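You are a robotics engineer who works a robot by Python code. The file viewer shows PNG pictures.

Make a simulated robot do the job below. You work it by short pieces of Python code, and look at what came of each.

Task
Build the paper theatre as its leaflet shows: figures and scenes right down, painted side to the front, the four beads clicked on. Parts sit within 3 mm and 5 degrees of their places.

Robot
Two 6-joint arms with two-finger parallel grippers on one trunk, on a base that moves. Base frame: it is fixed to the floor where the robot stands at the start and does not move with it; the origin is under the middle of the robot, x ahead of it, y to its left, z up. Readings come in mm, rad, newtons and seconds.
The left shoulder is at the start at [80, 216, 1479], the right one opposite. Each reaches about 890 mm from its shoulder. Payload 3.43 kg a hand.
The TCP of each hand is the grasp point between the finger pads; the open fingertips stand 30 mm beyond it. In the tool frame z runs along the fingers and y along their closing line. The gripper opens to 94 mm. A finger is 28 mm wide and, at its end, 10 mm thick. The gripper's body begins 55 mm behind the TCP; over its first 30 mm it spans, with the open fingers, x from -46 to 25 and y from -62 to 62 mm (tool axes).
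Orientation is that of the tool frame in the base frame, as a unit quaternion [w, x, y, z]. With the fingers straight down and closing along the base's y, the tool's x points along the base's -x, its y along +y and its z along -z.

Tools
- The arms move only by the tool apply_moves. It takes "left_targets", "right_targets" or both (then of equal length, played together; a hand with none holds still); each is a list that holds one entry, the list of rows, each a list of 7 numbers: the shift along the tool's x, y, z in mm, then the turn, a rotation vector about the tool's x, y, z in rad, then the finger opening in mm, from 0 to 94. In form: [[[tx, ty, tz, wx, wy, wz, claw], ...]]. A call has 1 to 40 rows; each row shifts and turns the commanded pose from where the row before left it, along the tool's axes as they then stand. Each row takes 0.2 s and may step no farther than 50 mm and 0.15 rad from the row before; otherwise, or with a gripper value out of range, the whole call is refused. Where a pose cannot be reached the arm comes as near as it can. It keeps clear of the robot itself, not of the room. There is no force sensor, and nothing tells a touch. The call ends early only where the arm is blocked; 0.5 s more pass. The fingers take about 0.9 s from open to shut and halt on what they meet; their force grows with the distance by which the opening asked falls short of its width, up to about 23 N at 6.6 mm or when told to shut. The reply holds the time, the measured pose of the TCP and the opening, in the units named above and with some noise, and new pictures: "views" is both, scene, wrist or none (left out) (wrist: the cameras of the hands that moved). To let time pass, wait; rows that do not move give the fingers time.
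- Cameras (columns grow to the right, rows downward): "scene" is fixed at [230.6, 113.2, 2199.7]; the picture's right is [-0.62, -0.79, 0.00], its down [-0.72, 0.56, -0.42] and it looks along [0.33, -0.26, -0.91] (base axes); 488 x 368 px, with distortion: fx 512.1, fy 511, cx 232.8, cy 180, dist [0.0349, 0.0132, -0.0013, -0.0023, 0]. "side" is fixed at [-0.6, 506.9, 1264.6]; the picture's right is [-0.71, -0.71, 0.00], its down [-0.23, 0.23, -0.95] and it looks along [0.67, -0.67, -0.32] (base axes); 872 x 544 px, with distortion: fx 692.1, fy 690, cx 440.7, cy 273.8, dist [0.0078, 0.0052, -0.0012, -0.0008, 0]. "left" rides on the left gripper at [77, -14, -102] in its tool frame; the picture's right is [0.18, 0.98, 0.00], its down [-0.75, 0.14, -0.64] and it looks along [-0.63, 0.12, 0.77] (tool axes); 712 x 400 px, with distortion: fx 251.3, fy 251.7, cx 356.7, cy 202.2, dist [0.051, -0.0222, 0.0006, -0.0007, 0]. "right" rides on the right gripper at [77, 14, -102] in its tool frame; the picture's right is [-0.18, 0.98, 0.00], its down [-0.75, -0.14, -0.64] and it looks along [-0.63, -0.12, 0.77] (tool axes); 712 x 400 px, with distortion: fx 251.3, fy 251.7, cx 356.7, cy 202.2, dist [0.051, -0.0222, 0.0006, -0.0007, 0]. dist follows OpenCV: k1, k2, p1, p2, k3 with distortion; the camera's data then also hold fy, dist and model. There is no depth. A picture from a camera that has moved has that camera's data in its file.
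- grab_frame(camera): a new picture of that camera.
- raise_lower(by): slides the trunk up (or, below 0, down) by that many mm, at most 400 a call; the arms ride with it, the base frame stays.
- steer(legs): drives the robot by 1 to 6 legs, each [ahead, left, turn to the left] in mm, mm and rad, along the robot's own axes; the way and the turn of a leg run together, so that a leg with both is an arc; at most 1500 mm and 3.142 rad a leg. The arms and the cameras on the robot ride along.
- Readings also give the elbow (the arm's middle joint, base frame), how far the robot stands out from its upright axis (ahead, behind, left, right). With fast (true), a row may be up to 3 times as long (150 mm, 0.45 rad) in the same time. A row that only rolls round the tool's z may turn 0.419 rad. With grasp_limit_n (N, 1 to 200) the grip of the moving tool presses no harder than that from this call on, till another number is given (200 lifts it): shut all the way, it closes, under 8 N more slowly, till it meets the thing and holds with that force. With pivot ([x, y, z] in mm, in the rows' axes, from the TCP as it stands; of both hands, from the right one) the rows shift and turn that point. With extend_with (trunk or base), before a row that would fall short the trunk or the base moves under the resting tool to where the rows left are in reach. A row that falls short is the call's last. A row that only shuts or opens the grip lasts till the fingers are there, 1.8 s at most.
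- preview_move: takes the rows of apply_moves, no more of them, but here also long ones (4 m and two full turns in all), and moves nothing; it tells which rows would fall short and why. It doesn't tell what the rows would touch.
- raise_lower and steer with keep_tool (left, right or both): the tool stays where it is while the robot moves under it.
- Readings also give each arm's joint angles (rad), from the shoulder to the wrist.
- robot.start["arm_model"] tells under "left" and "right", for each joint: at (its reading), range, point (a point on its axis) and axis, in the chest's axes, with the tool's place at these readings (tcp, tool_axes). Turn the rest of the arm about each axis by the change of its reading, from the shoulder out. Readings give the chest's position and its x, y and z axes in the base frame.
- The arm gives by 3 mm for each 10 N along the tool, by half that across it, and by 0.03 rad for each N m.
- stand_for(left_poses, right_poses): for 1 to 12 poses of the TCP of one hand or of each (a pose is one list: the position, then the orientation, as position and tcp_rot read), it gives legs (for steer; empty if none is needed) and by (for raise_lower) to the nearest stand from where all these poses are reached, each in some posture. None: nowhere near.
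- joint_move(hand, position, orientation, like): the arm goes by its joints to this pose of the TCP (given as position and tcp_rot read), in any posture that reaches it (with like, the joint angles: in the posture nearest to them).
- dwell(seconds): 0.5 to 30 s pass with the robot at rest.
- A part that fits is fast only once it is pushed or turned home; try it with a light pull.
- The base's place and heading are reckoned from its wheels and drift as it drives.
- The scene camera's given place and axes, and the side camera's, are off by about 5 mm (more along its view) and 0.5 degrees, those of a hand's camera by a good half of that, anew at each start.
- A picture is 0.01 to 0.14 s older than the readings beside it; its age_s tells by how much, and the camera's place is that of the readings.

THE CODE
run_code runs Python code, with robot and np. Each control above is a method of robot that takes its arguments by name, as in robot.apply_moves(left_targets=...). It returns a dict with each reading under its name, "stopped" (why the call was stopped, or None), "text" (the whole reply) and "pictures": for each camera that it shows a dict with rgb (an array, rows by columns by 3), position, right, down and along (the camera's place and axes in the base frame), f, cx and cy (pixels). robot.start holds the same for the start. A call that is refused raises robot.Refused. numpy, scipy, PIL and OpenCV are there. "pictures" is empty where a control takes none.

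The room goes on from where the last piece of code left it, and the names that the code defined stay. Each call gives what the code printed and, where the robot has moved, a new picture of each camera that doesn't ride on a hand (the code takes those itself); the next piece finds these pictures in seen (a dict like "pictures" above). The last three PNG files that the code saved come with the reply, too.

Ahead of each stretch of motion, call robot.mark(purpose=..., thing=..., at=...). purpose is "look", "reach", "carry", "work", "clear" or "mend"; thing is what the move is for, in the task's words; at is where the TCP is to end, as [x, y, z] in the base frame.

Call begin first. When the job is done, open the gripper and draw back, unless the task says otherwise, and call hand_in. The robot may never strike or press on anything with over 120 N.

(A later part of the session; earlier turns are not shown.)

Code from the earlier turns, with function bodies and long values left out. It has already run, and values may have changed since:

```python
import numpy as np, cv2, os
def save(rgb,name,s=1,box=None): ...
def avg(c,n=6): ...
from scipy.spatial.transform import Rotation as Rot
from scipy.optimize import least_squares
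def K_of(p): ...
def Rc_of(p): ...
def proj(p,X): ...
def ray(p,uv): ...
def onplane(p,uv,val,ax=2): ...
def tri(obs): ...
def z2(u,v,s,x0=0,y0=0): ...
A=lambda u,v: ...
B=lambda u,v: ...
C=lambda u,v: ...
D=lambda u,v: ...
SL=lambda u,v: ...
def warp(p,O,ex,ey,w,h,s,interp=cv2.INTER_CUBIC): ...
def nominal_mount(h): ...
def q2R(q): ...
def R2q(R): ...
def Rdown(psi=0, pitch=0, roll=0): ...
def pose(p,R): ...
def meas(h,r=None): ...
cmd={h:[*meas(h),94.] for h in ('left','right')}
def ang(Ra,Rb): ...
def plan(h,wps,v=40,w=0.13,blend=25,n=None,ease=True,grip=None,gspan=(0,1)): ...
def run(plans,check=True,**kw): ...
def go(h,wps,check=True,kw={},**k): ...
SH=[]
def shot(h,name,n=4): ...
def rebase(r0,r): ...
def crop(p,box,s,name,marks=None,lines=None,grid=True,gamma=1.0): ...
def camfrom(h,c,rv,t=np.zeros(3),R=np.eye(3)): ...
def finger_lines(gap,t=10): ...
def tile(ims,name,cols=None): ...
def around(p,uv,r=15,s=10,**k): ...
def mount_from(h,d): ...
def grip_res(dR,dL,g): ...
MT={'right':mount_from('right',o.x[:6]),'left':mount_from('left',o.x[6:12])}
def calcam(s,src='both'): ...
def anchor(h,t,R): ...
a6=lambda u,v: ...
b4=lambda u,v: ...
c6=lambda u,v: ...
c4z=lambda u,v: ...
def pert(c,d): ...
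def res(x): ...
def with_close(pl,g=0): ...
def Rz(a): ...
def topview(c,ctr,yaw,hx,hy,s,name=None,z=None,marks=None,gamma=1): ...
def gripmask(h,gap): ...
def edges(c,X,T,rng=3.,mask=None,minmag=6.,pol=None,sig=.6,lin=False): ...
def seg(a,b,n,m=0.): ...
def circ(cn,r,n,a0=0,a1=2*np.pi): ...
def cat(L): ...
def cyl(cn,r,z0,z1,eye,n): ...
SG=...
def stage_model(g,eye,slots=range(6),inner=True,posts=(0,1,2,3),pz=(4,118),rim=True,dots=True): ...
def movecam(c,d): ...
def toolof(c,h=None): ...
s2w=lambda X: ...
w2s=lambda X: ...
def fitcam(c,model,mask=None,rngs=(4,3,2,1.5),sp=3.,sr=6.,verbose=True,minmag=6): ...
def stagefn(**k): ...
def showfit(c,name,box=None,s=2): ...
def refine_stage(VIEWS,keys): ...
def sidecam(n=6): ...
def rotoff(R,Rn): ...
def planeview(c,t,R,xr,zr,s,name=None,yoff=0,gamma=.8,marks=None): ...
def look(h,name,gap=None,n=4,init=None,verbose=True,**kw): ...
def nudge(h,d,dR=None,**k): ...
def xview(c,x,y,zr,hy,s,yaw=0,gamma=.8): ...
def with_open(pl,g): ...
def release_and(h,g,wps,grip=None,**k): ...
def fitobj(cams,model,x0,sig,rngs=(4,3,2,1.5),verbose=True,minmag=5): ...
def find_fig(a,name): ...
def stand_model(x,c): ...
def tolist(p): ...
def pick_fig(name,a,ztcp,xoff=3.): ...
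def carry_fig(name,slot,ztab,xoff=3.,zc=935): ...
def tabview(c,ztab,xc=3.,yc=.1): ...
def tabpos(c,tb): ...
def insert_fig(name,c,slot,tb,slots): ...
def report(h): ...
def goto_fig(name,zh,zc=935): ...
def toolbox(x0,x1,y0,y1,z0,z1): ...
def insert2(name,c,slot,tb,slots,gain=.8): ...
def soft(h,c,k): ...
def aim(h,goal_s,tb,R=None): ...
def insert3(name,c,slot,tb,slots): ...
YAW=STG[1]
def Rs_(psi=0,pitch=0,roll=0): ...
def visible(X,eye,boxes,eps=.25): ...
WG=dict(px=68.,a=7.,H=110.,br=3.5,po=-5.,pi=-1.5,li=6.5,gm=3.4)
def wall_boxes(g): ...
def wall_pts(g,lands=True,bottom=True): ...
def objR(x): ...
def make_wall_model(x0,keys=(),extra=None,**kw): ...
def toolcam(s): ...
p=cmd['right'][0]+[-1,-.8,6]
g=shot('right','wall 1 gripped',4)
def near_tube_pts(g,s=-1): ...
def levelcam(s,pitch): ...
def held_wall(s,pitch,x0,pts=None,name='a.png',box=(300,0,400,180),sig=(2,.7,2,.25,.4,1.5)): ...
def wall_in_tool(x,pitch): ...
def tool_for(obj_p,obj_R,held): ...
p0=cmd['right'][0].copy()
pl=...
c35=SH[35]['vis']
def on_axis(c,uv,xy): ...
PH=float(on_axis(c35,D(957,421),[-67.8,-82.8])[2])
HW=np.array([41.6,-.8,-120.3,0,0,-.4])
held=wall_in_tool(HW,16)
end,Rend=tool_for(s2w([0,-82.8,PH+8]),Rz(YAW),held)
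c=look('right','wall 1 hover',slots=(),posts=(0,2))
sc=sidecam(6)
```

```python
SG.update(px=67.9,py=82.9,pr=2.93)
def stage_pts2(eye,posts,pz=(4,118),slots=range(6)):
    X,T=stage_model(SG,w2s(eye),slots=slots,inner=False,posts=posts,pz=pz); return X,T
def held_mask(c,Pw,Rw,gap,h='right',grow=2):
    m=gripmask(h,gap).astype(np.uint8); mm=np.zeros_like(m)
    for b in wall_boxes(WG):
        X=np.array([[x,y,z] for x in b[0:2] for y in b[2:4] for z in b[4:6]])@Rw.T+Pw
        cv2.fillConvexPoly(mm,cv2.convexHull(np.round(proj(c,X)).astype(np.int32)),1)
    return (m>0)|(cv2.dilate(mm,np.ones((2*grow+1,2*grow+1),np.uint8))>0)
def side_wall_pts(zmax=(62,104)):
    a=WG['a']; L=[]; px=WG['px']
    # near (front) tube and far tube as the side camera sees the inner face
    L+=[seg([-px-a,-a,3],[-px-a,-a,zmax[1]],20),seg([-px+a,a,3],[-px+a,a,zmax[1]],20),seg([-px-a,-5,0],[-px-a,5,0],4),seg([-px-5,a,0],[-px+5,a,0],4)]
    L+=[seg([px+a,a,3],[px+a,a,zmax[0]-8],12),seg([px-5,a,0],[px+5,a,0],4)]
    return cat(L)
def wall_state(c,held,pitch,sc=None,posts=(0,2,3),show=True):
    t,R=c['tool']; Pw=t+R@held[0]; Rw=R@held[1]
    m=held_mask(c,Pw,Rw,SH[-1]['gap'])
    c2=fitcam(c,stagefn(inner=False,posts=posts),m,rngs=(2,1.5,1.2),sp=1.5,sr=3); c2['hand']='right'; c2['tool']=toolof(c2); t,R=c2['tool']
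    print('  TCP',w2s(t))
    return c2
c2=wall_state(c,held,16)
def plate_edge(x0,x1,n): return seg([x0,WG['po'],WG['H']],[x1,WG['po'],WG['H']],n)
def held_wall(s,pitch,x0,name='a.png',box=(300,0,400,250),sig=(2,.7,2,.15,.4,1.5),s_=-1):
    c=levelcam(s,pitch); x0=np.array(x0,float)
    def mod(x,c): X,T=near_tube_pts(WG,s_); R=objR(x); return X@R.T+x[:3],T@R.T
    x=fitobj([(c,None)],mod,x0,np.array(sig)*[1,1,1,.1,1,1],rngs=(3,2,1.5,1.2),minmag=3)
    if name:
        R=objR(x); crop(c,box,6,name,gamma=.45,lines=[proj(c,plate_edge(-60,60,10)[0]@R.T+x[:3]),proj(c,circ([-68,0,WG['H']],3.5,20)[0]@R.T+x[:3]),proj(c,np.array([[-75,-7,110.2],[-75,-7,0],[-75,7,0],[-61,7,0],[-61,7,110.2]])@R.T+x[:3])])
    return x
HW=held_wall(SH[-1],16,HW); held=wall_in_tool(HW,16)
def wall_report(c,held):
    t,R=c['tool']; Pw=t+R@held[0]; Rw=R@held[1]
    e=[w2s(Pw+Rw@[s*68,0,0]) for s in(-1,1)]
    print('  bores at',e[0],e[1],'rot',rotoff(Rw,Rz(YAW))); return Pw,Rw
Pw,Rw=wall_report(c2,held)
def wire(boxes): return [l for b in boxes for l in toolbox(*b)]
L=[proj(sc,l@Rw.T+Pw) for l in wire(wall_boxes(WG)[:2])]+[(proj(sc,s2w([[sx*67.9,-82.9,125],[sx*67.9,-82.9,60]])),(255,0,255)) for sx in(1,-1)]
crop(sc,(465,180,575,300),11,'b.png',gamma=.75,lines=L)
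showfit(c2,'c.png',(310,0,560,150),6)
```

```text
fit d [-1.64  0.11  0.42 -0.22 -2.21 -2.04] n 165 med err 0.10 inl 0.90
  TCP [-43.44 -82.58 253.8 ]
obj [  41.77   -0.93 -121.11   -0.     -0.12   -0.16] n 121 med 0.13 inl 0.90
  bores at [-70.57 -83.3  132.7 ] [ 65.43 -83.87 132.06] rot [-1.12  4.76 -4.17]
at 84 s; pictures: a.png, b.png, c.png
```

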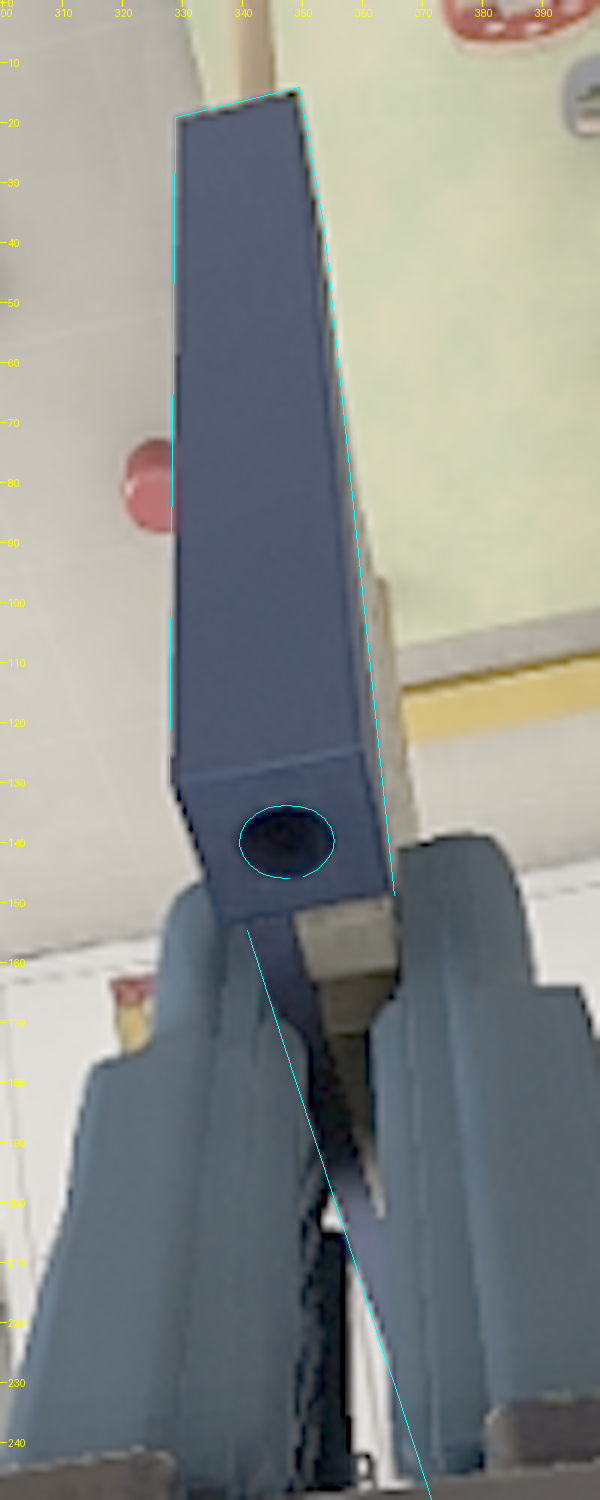

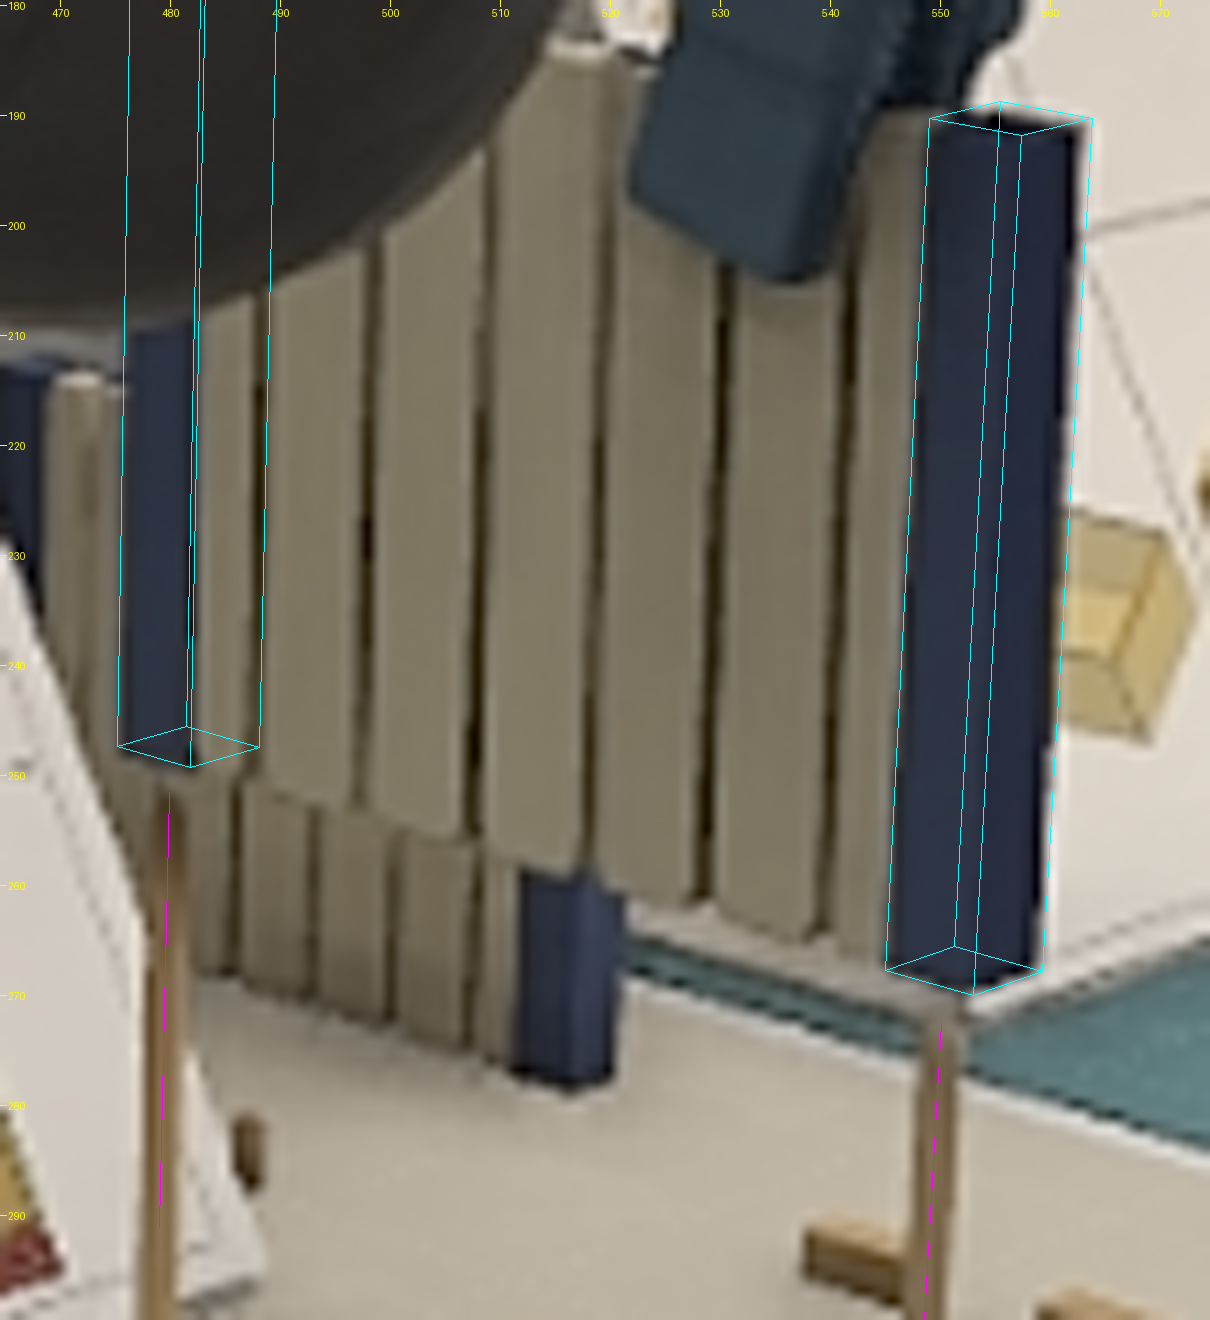

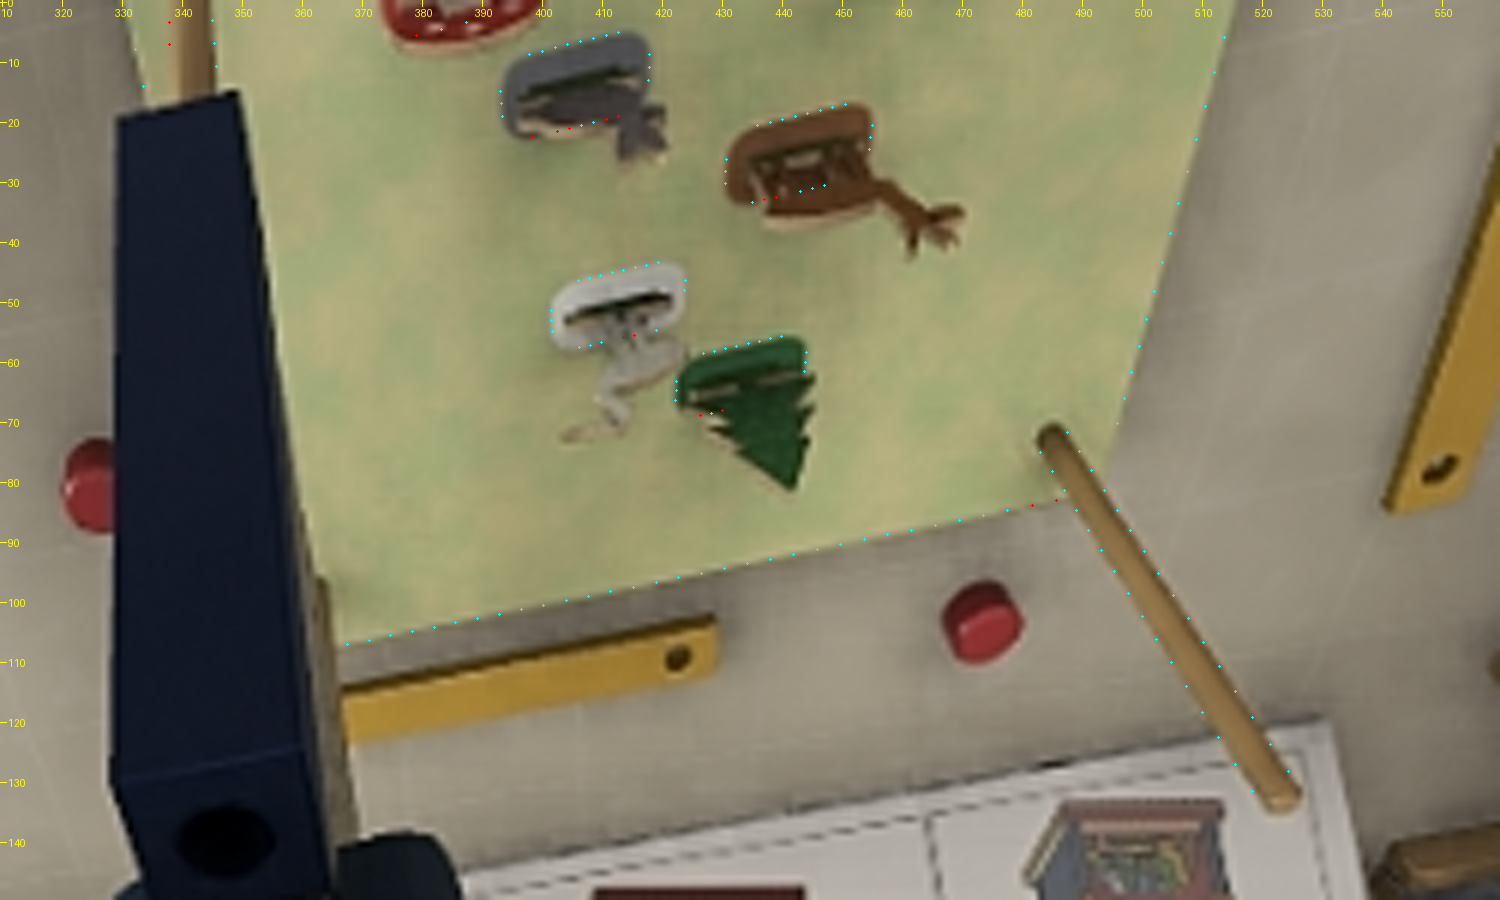

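```python
def place_to(h,ps,held,yaw=0.,n=None,v=20,**k):
    p,R=tool_for(s2w(ps),Rz(YAW+yaw),held); return go(h,[(p,R)],n=n,v=v,**k)
def relook(h,name,held,posts,k=.6,box=(465,225,575,300)):
    s=shot(h,name,4); c=camfrom(h,*MT[h],cmd[h][0],cmd[h][1]); c.update(rgb=s['rgb'],hand=h); c1=calcam(s)
    t=(cmd[h][0]+c1['tool'][0]+[-.6,0,-.8])/2; c=camfrom(h,*MT[h],t,cmd[h][1]); c.update(rgb=s['rgb'],hand=h,tool=(t,cmd[h][1]))
    Pw=t+cmd[h][1]@held[0]; Rw=cmd[h][1]@held[1]
    c2=fitcam(c,stagefn(inner=False,posts=posts),held_mask(c,Pw,Rw,s['gap'],h),rngs=(3,2,1.5,1.2),sp=1.5,sr=3); c2['hand']=h; c2['tool']=toolof(c2); s['vis']=c2
    print('  minus cmd',(c2['tool'][0]-cmd[h][0])@Rz(YAW),rotoff(c2['tool'][1],cmd[h][1]))
    Pw,Rw=wall_report(c2,held)
    sc=sidecam(5); sy=np.sign(w2s(Pw)[1])
    L=[proj(sc,l@Rw.T+Pw) for l in wire(wall_boxes(WG)[:2])]+[(proj(sc,s2w([[sx*67.9,sy*82.9,125],[sx*67.9,sy*82.9,60]])),(255,0,255)) for sx in(1,-1)]
    crop(sc,box,11,'b.png',gamma=.75,lines=L)
    if k: soft(h,c2,k)
    return c2
soft('right',c2,.9)
place_to('right',[0,-82.7,127.5],held,n=3)
c2=relook('right','wall 1 tips',held,(0,2,3))
showfit(c2,'c.png',(310,0,390,50),12)
```

```text
right t 84.9 at [ 571.8 -255.6 1070. ] off cmd [ 1.15  0.26 -0.73] gap 10.7 q [-0.78, -0.058, 0.0, 2.248, -0.213, -1.993, 0.705] chest z 1477.9 stopped None
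shot 52 wall 1 tips cam in tool [  77.71   13.57 -103.46]
fit d [-0.36  0.18 -0.35  1.21  1.49 -3.21] n 164 med err 0.08 inl 0.90
  minus cmd [-0.51 -0.05 -0.96] [ 1.21  1.49 -3.21]
  bores at [-68.69 -82.52 126.58] [ 67.31 -82.96 126.37] rot [ 1.21  1.49 -3.21]
at 85 s; pictures: scene, side, b.png, c.png
```

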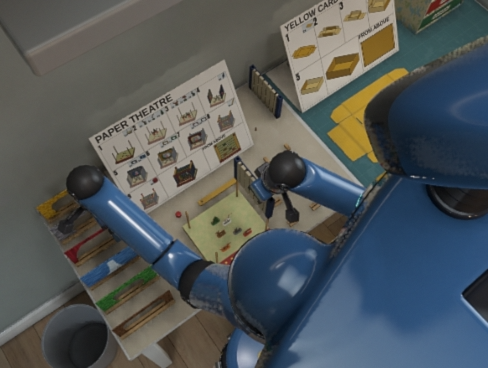

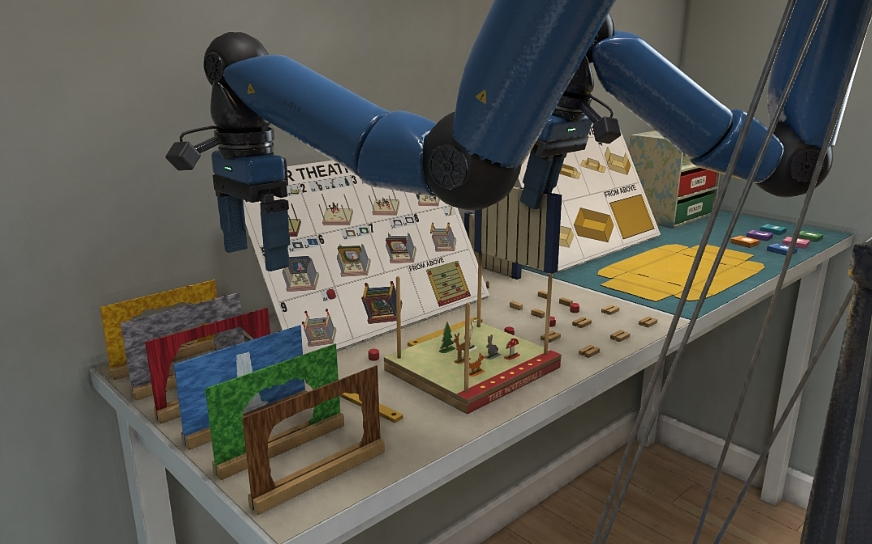

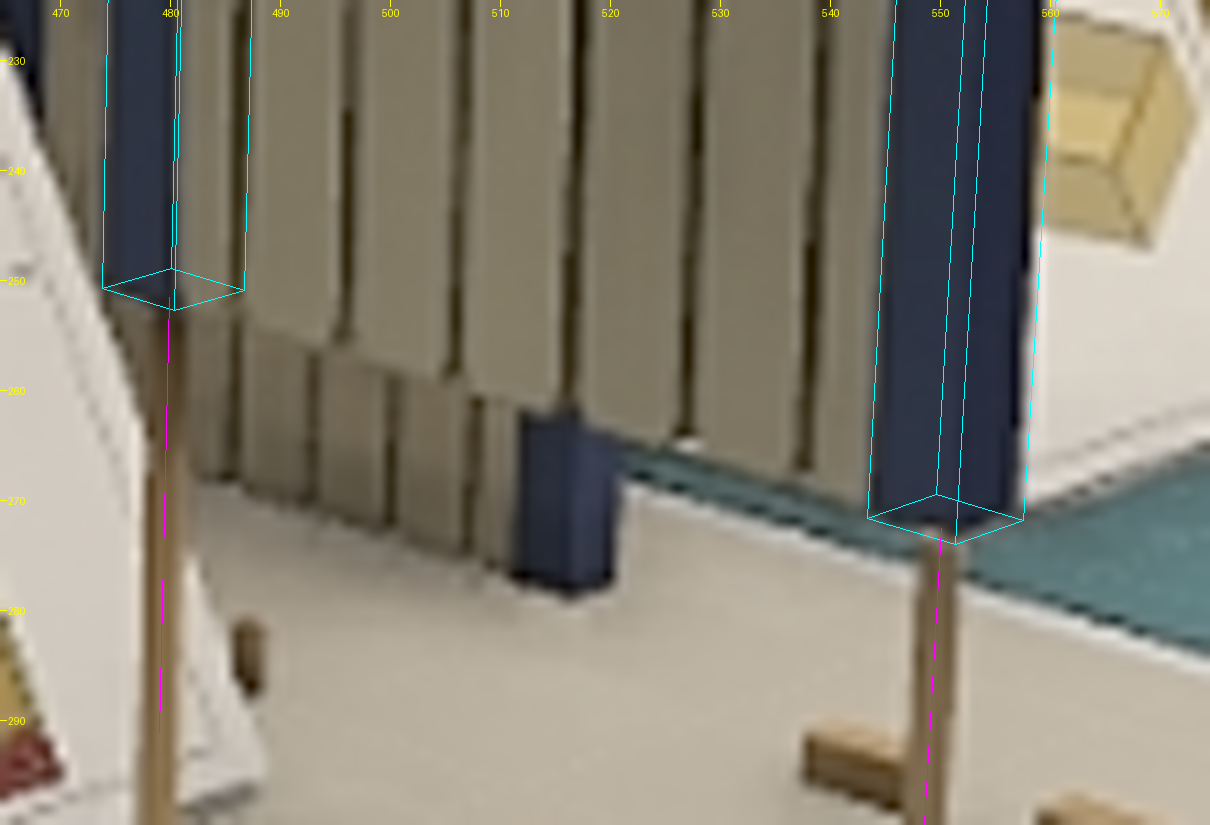

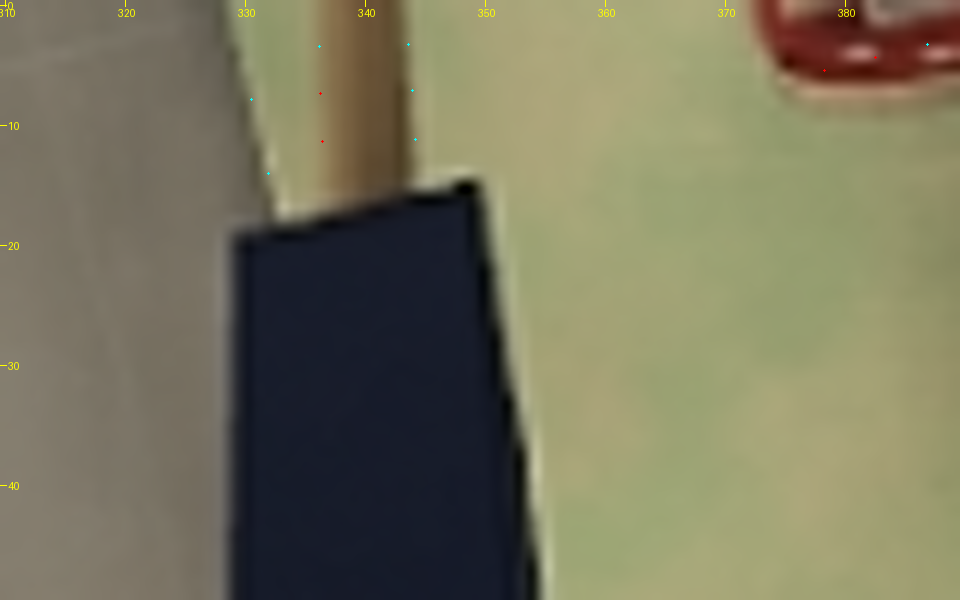

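```python
place_to('right',[0,-82.8,118.5],held,n=3)
c2=relook('right','wall 1 started',held,(0,2,3),k=0)
HW2=held_wall(SH[-1],16,HW,name=None)
```

```text
right t 86.0 at [ 572.6 -256.8 1063.4] off cmd [ 1.95 -0.84  1.67] gap 10.7 q [-0.782, -0.075, 0.0, 2.236, -0.215, -1.958, 0.703] chest z 1477.9 stopped None
shot 53 wall 1 started cam in tool [  77.96   15.94 -101.56]
fit d [-1.15 -0.45 -0.06 -0.22 -3.94  3.78] n 162 med err 0.09 inl 0.91
  minus cmd [-0.32 -0.21  0.63] [-0.22 -3.94  3.78]
  bores at [-67.84 -83.12 119.02] [ 68.16 -82.61 119.56] rot [-0.22 -3.94  3.78]
obj [  41.79   -0.9  -121.23   -0.     -0.09   -0.12] n 119 med 0.11 inl 0.91
at 86 s; pictures: scene, side, b.png
```

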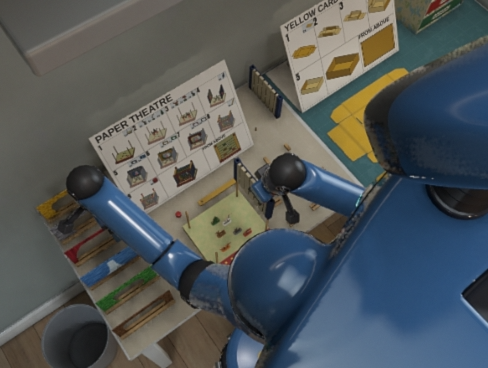

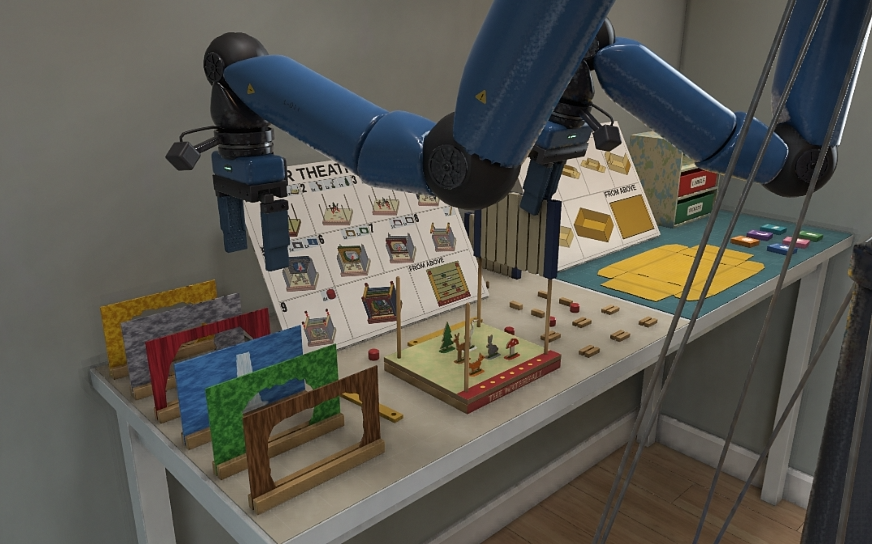

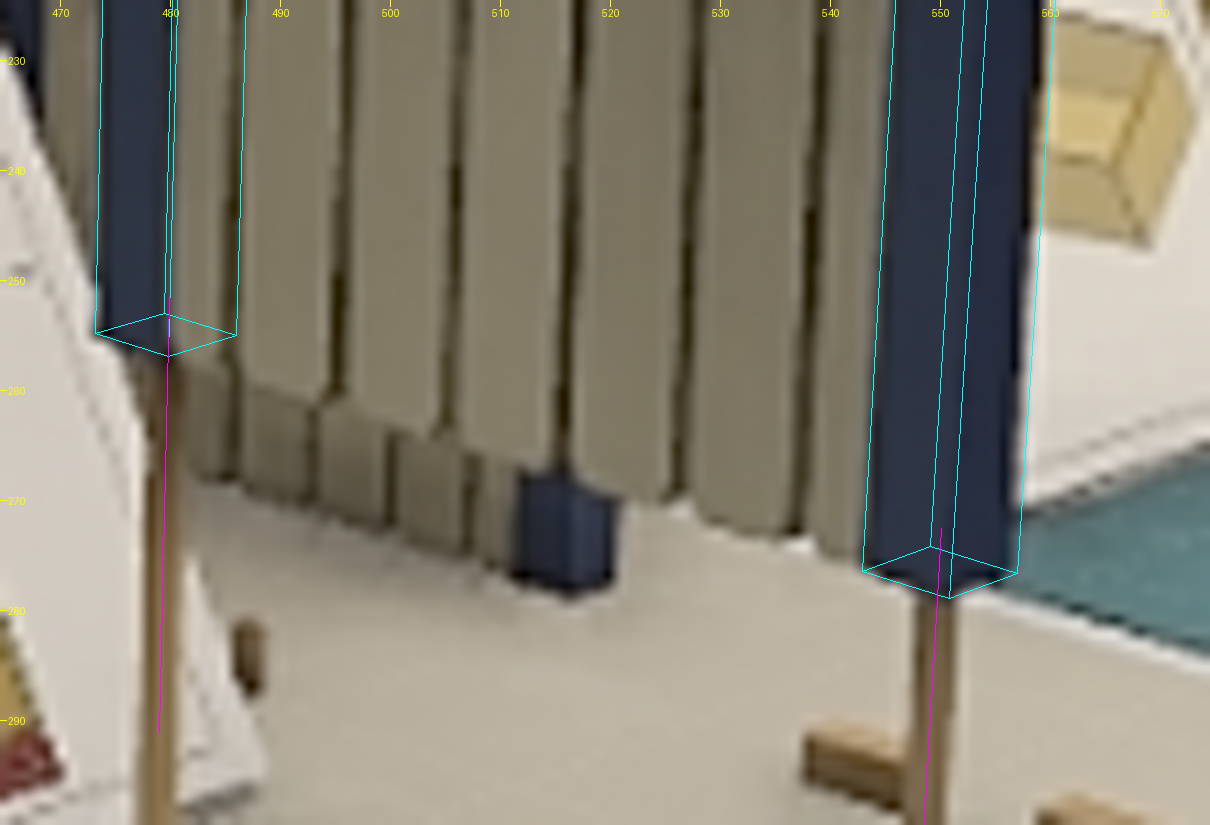

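```python
soft('right',c2,.4); cmd['right'][1]=Rot.from_matrix([cmd['right'][1],tool_for(s2w([0,0,0]),Rz(YAW),held)[1]]).mean().as_matrix()
robot.mark(purpose='work',thing='right side wall',at=tolist(tool_for(s2w([0,-82.8,0]),Rz(YAW),held)[0]))
place_to('right',[0,-82.85,-.8],held,v=16)
c2=relook('right','wall 1 down',held,(0,2),k=0,box=(465,235,575,365))
HW2=held_wall(SH[-1],16,HW,name=None)
showfit(c2,'c.png')
```

```text
right t 87.9 at [ 573.4 -257.6  944.7] off cmd [ 2.75 -1.59  2.27] gap 10.7 q [-0.778, -0.168, 0.0, 1.937, -0.199, -1.571, 0.782] chest z 1478.0 stopped None
shot 54 wall 1 down cam in tool [  77.41   16.25 -100.78]
fit d [-0.67  0.18 -0.61  1.12 -3.6  -0.  ] n 221 med err 0.08 inl 0.91
  minus cmd [ 0.64 -0.05  0.13] [ 1.12 -3.6  -0.  ]
  bores at [-66.93 -82.75  -0.77] [ 69.07 -82.75  -0.28] rot [ 1.12 -3.6  -0.  ]
obj [  42.13   -1.08 -122.47   -0.     -0.12    0.14] n 111 med 0.15 inl 0.89
at 88 s; pictures: scene, side, b.png, c.png
```

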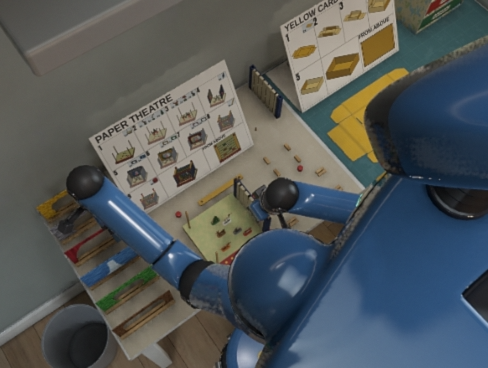

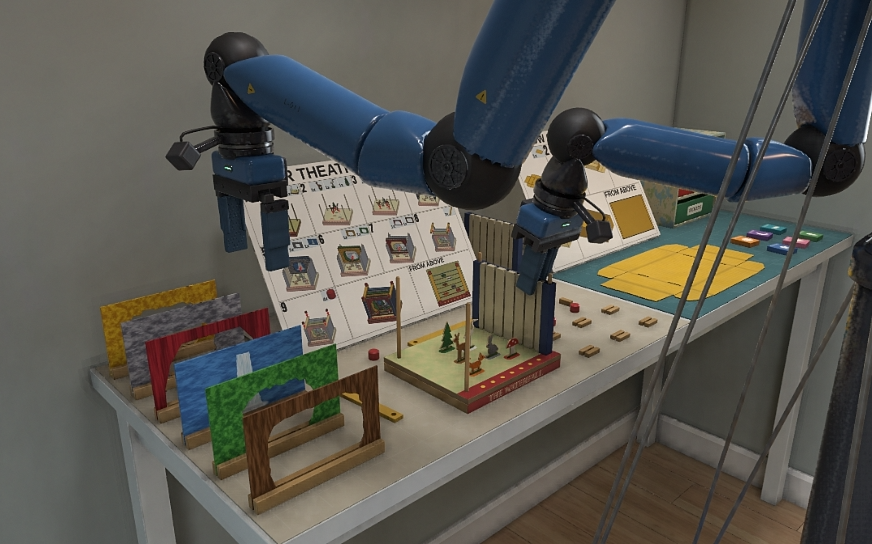

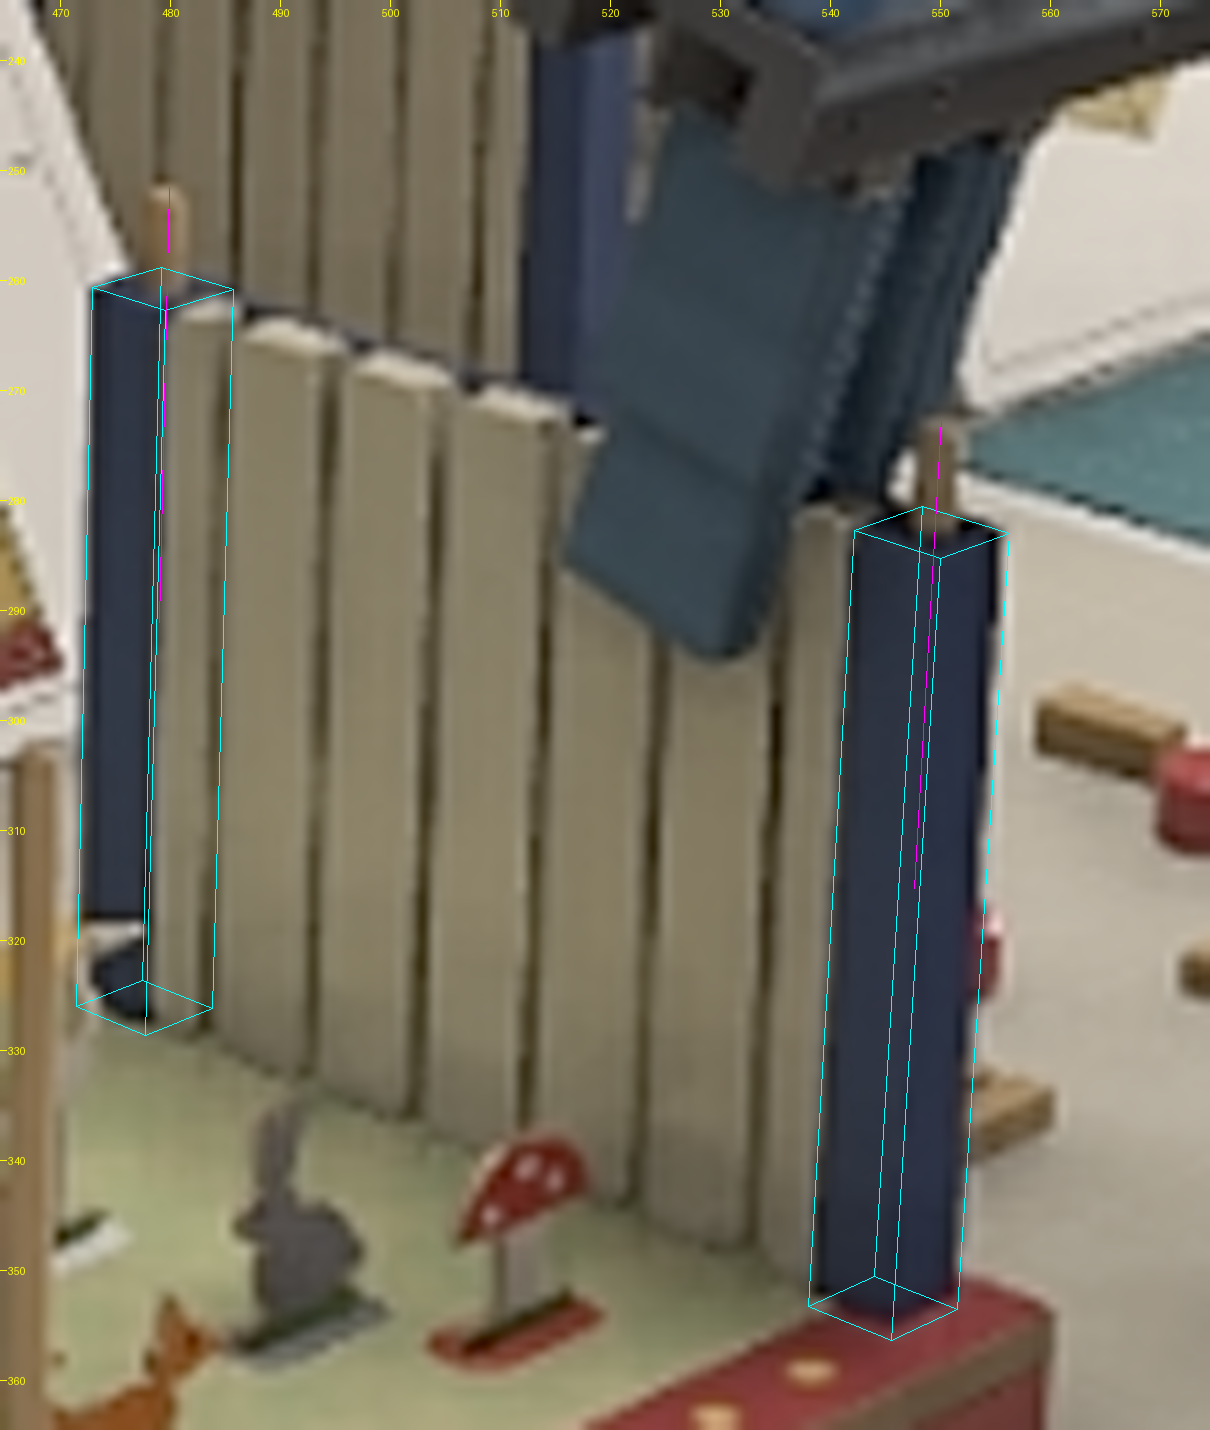

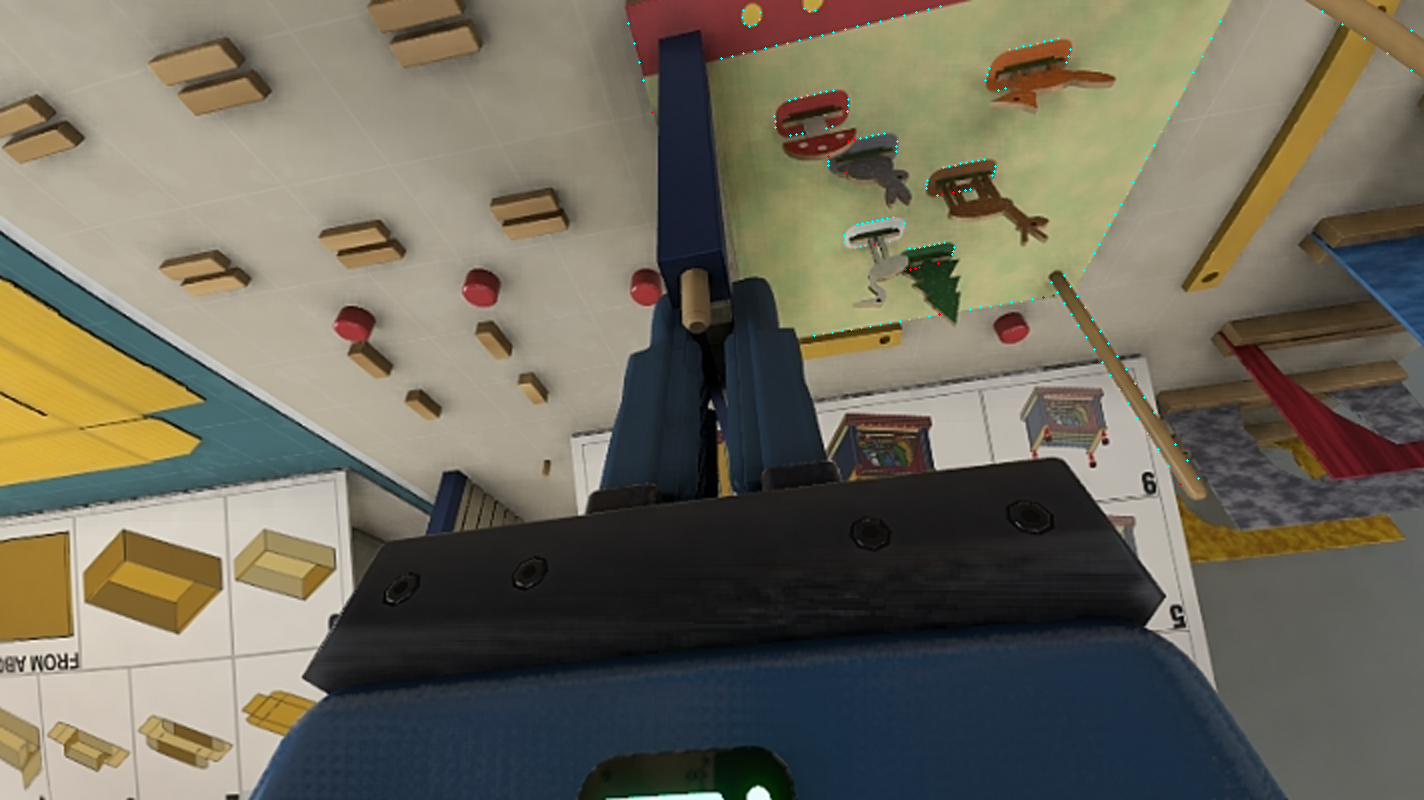

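```python
soft('right',c2,.5)
RW2=Rs_(0,-4); p0=cmd['right'][0].copy()
robot.mark(purpose='reach',thing='left side wall',at=[857,-536.3,962])
release_and('right',22,[(p0+[0,0,62],None),([720,-450,1005],Rs_(0,5)),([853,-535,985],RW2),([857,-536.3,962],RW2)],grip=32,gspan=(.4,.6),blend=30)
a=shot('right','above wall 2'); cw=calcam(a); print(cw['tool'][0])
print(onplane(cw,D(700,200),911))
W2=np.array([895.7,-537.8,801,-1.45,0,0])
X2=fitobj([(cw,gripmask('right',32))],make_wall_model(W2),W2,[3,3,1.5,.5,.3,.3],rngs=(3,2,1.5,1.2),minmag=3)
showfit(cw,'a.png',(280,0,430,260),4)
sc=sidecam(5); crop(sc,(380,235,580,420),5,'b.png',gamma=.8)
```

```text
right t 91.8 at [ 861.3 -533.1  961. ] off cmd [ 4.3  3.2 -1. ] gap 32.4 q [0.126, 0.679, 0.0, 0.84, -0.01, -1.588, -0.098] chest z 1478.2 stopped None
shot 55 above wall 2 cam in tool [  78.87   14.29 -101.67]
[ 860.36 -533.15  960.94]
[ 826.77 -532.76  911.  ]
obj [ 895.72 -538.1   800.12   -1.49   -0.04   -0.16] n 173 med 0.13 inl 0.79
at 92 s; pictures: scene, side, a.png, b.png
```

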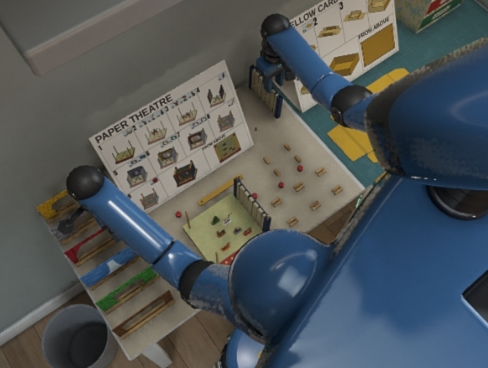

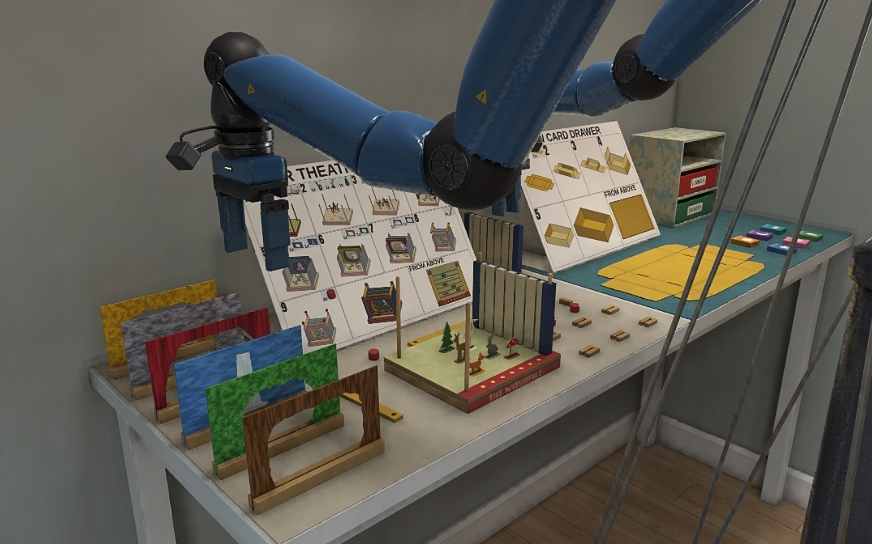

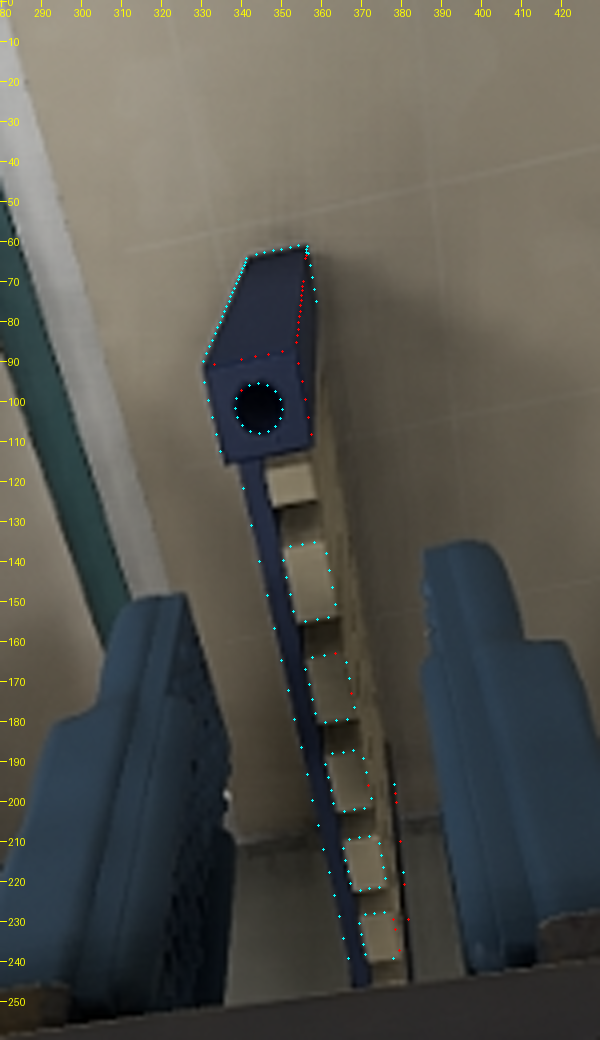

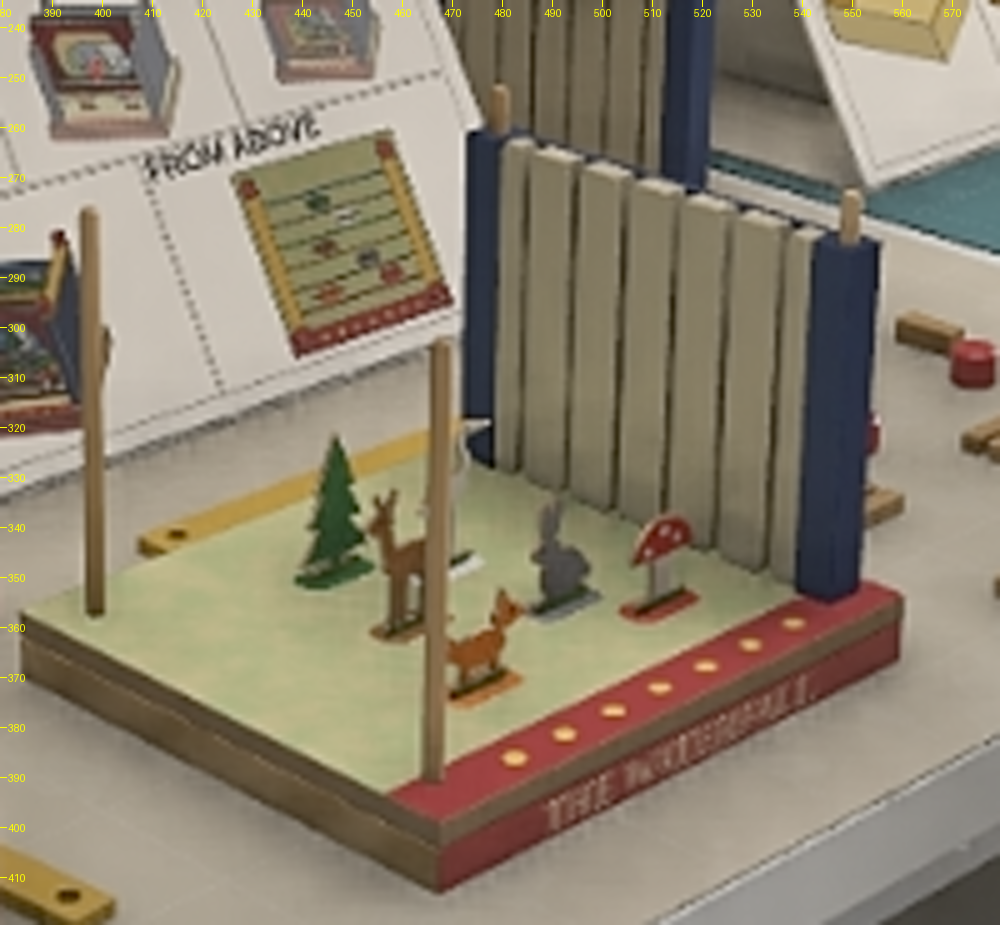

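```python
anchor('right',*cw['tool'])
Rw=objR(X2); tgt=X2[:3]+Rw@[-38,.6,WG['H']+10.5]; Rg=Rw@Rdown(0,np.radians(-4))
robot.mark(purpose='reach',thing='left side wall',at=tolist(tgt))
run({'right':with_close(plan('right',[(tgt+[0,0,25],Rg),(tgt,Rg)],v=22,grip=22))})
g=shot('right','wall 2 gripped',4)
crop(g,(300,30,400,250),5,'a.png',gamma=.5)
HW=np.array([38,-.8,-120.7,0,0,0]); held=wall_in_tool(HW,-4)
end,Rend=tool_for(s2w([0,82.9,133]),Rz(YAW+np.pi),held); print(end)
def Rturn(psi): return Rz(YAW+psi)@Rdown(0,np.radians(-4))
p0=cmd['right'][0].copy()
wp=[(p0+[0,0,32],None),([745,-522,1005],Rturn(.2)),([722,-440,1012],Rturn(1.0)),([772,-250,1072],Rturn(1.65)),([735,-160,1080],Rturn(2.3)),(end+[0,0,7],Rend),(end,Rend)]
pl=plan('right',wp,blend=30,v=36,w=.135); print(len(pl[0]))
print(robot.preview_move(right_targets=[pl[0]])['text'])
```

```text
right t 93.7 at [ 857.6 -537.2  921.7] off cmd [ 0.19 -0.78  0.99] gap 10.3 q [0.134, 0.717, 0.0, 0.641, -0.003, -1.428, -0.106] chest z 1478.2 stopped None
shot 56 wall 2 gripped cam in tool [  77.     15.21 -100.53]
[ 654.51  -93.96 1075.7 ]
29
right hand would fall short: row 12, 13 (row 12: joint 5 at its end (1 is at the shoulder); short by 13.0 mm and 0.052 rad; another posture of the arm reaches the last pose; with extend_with the robot looks for a place from which the rows are in reach)
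at 94 s; pictures: scene, side, a.png
```

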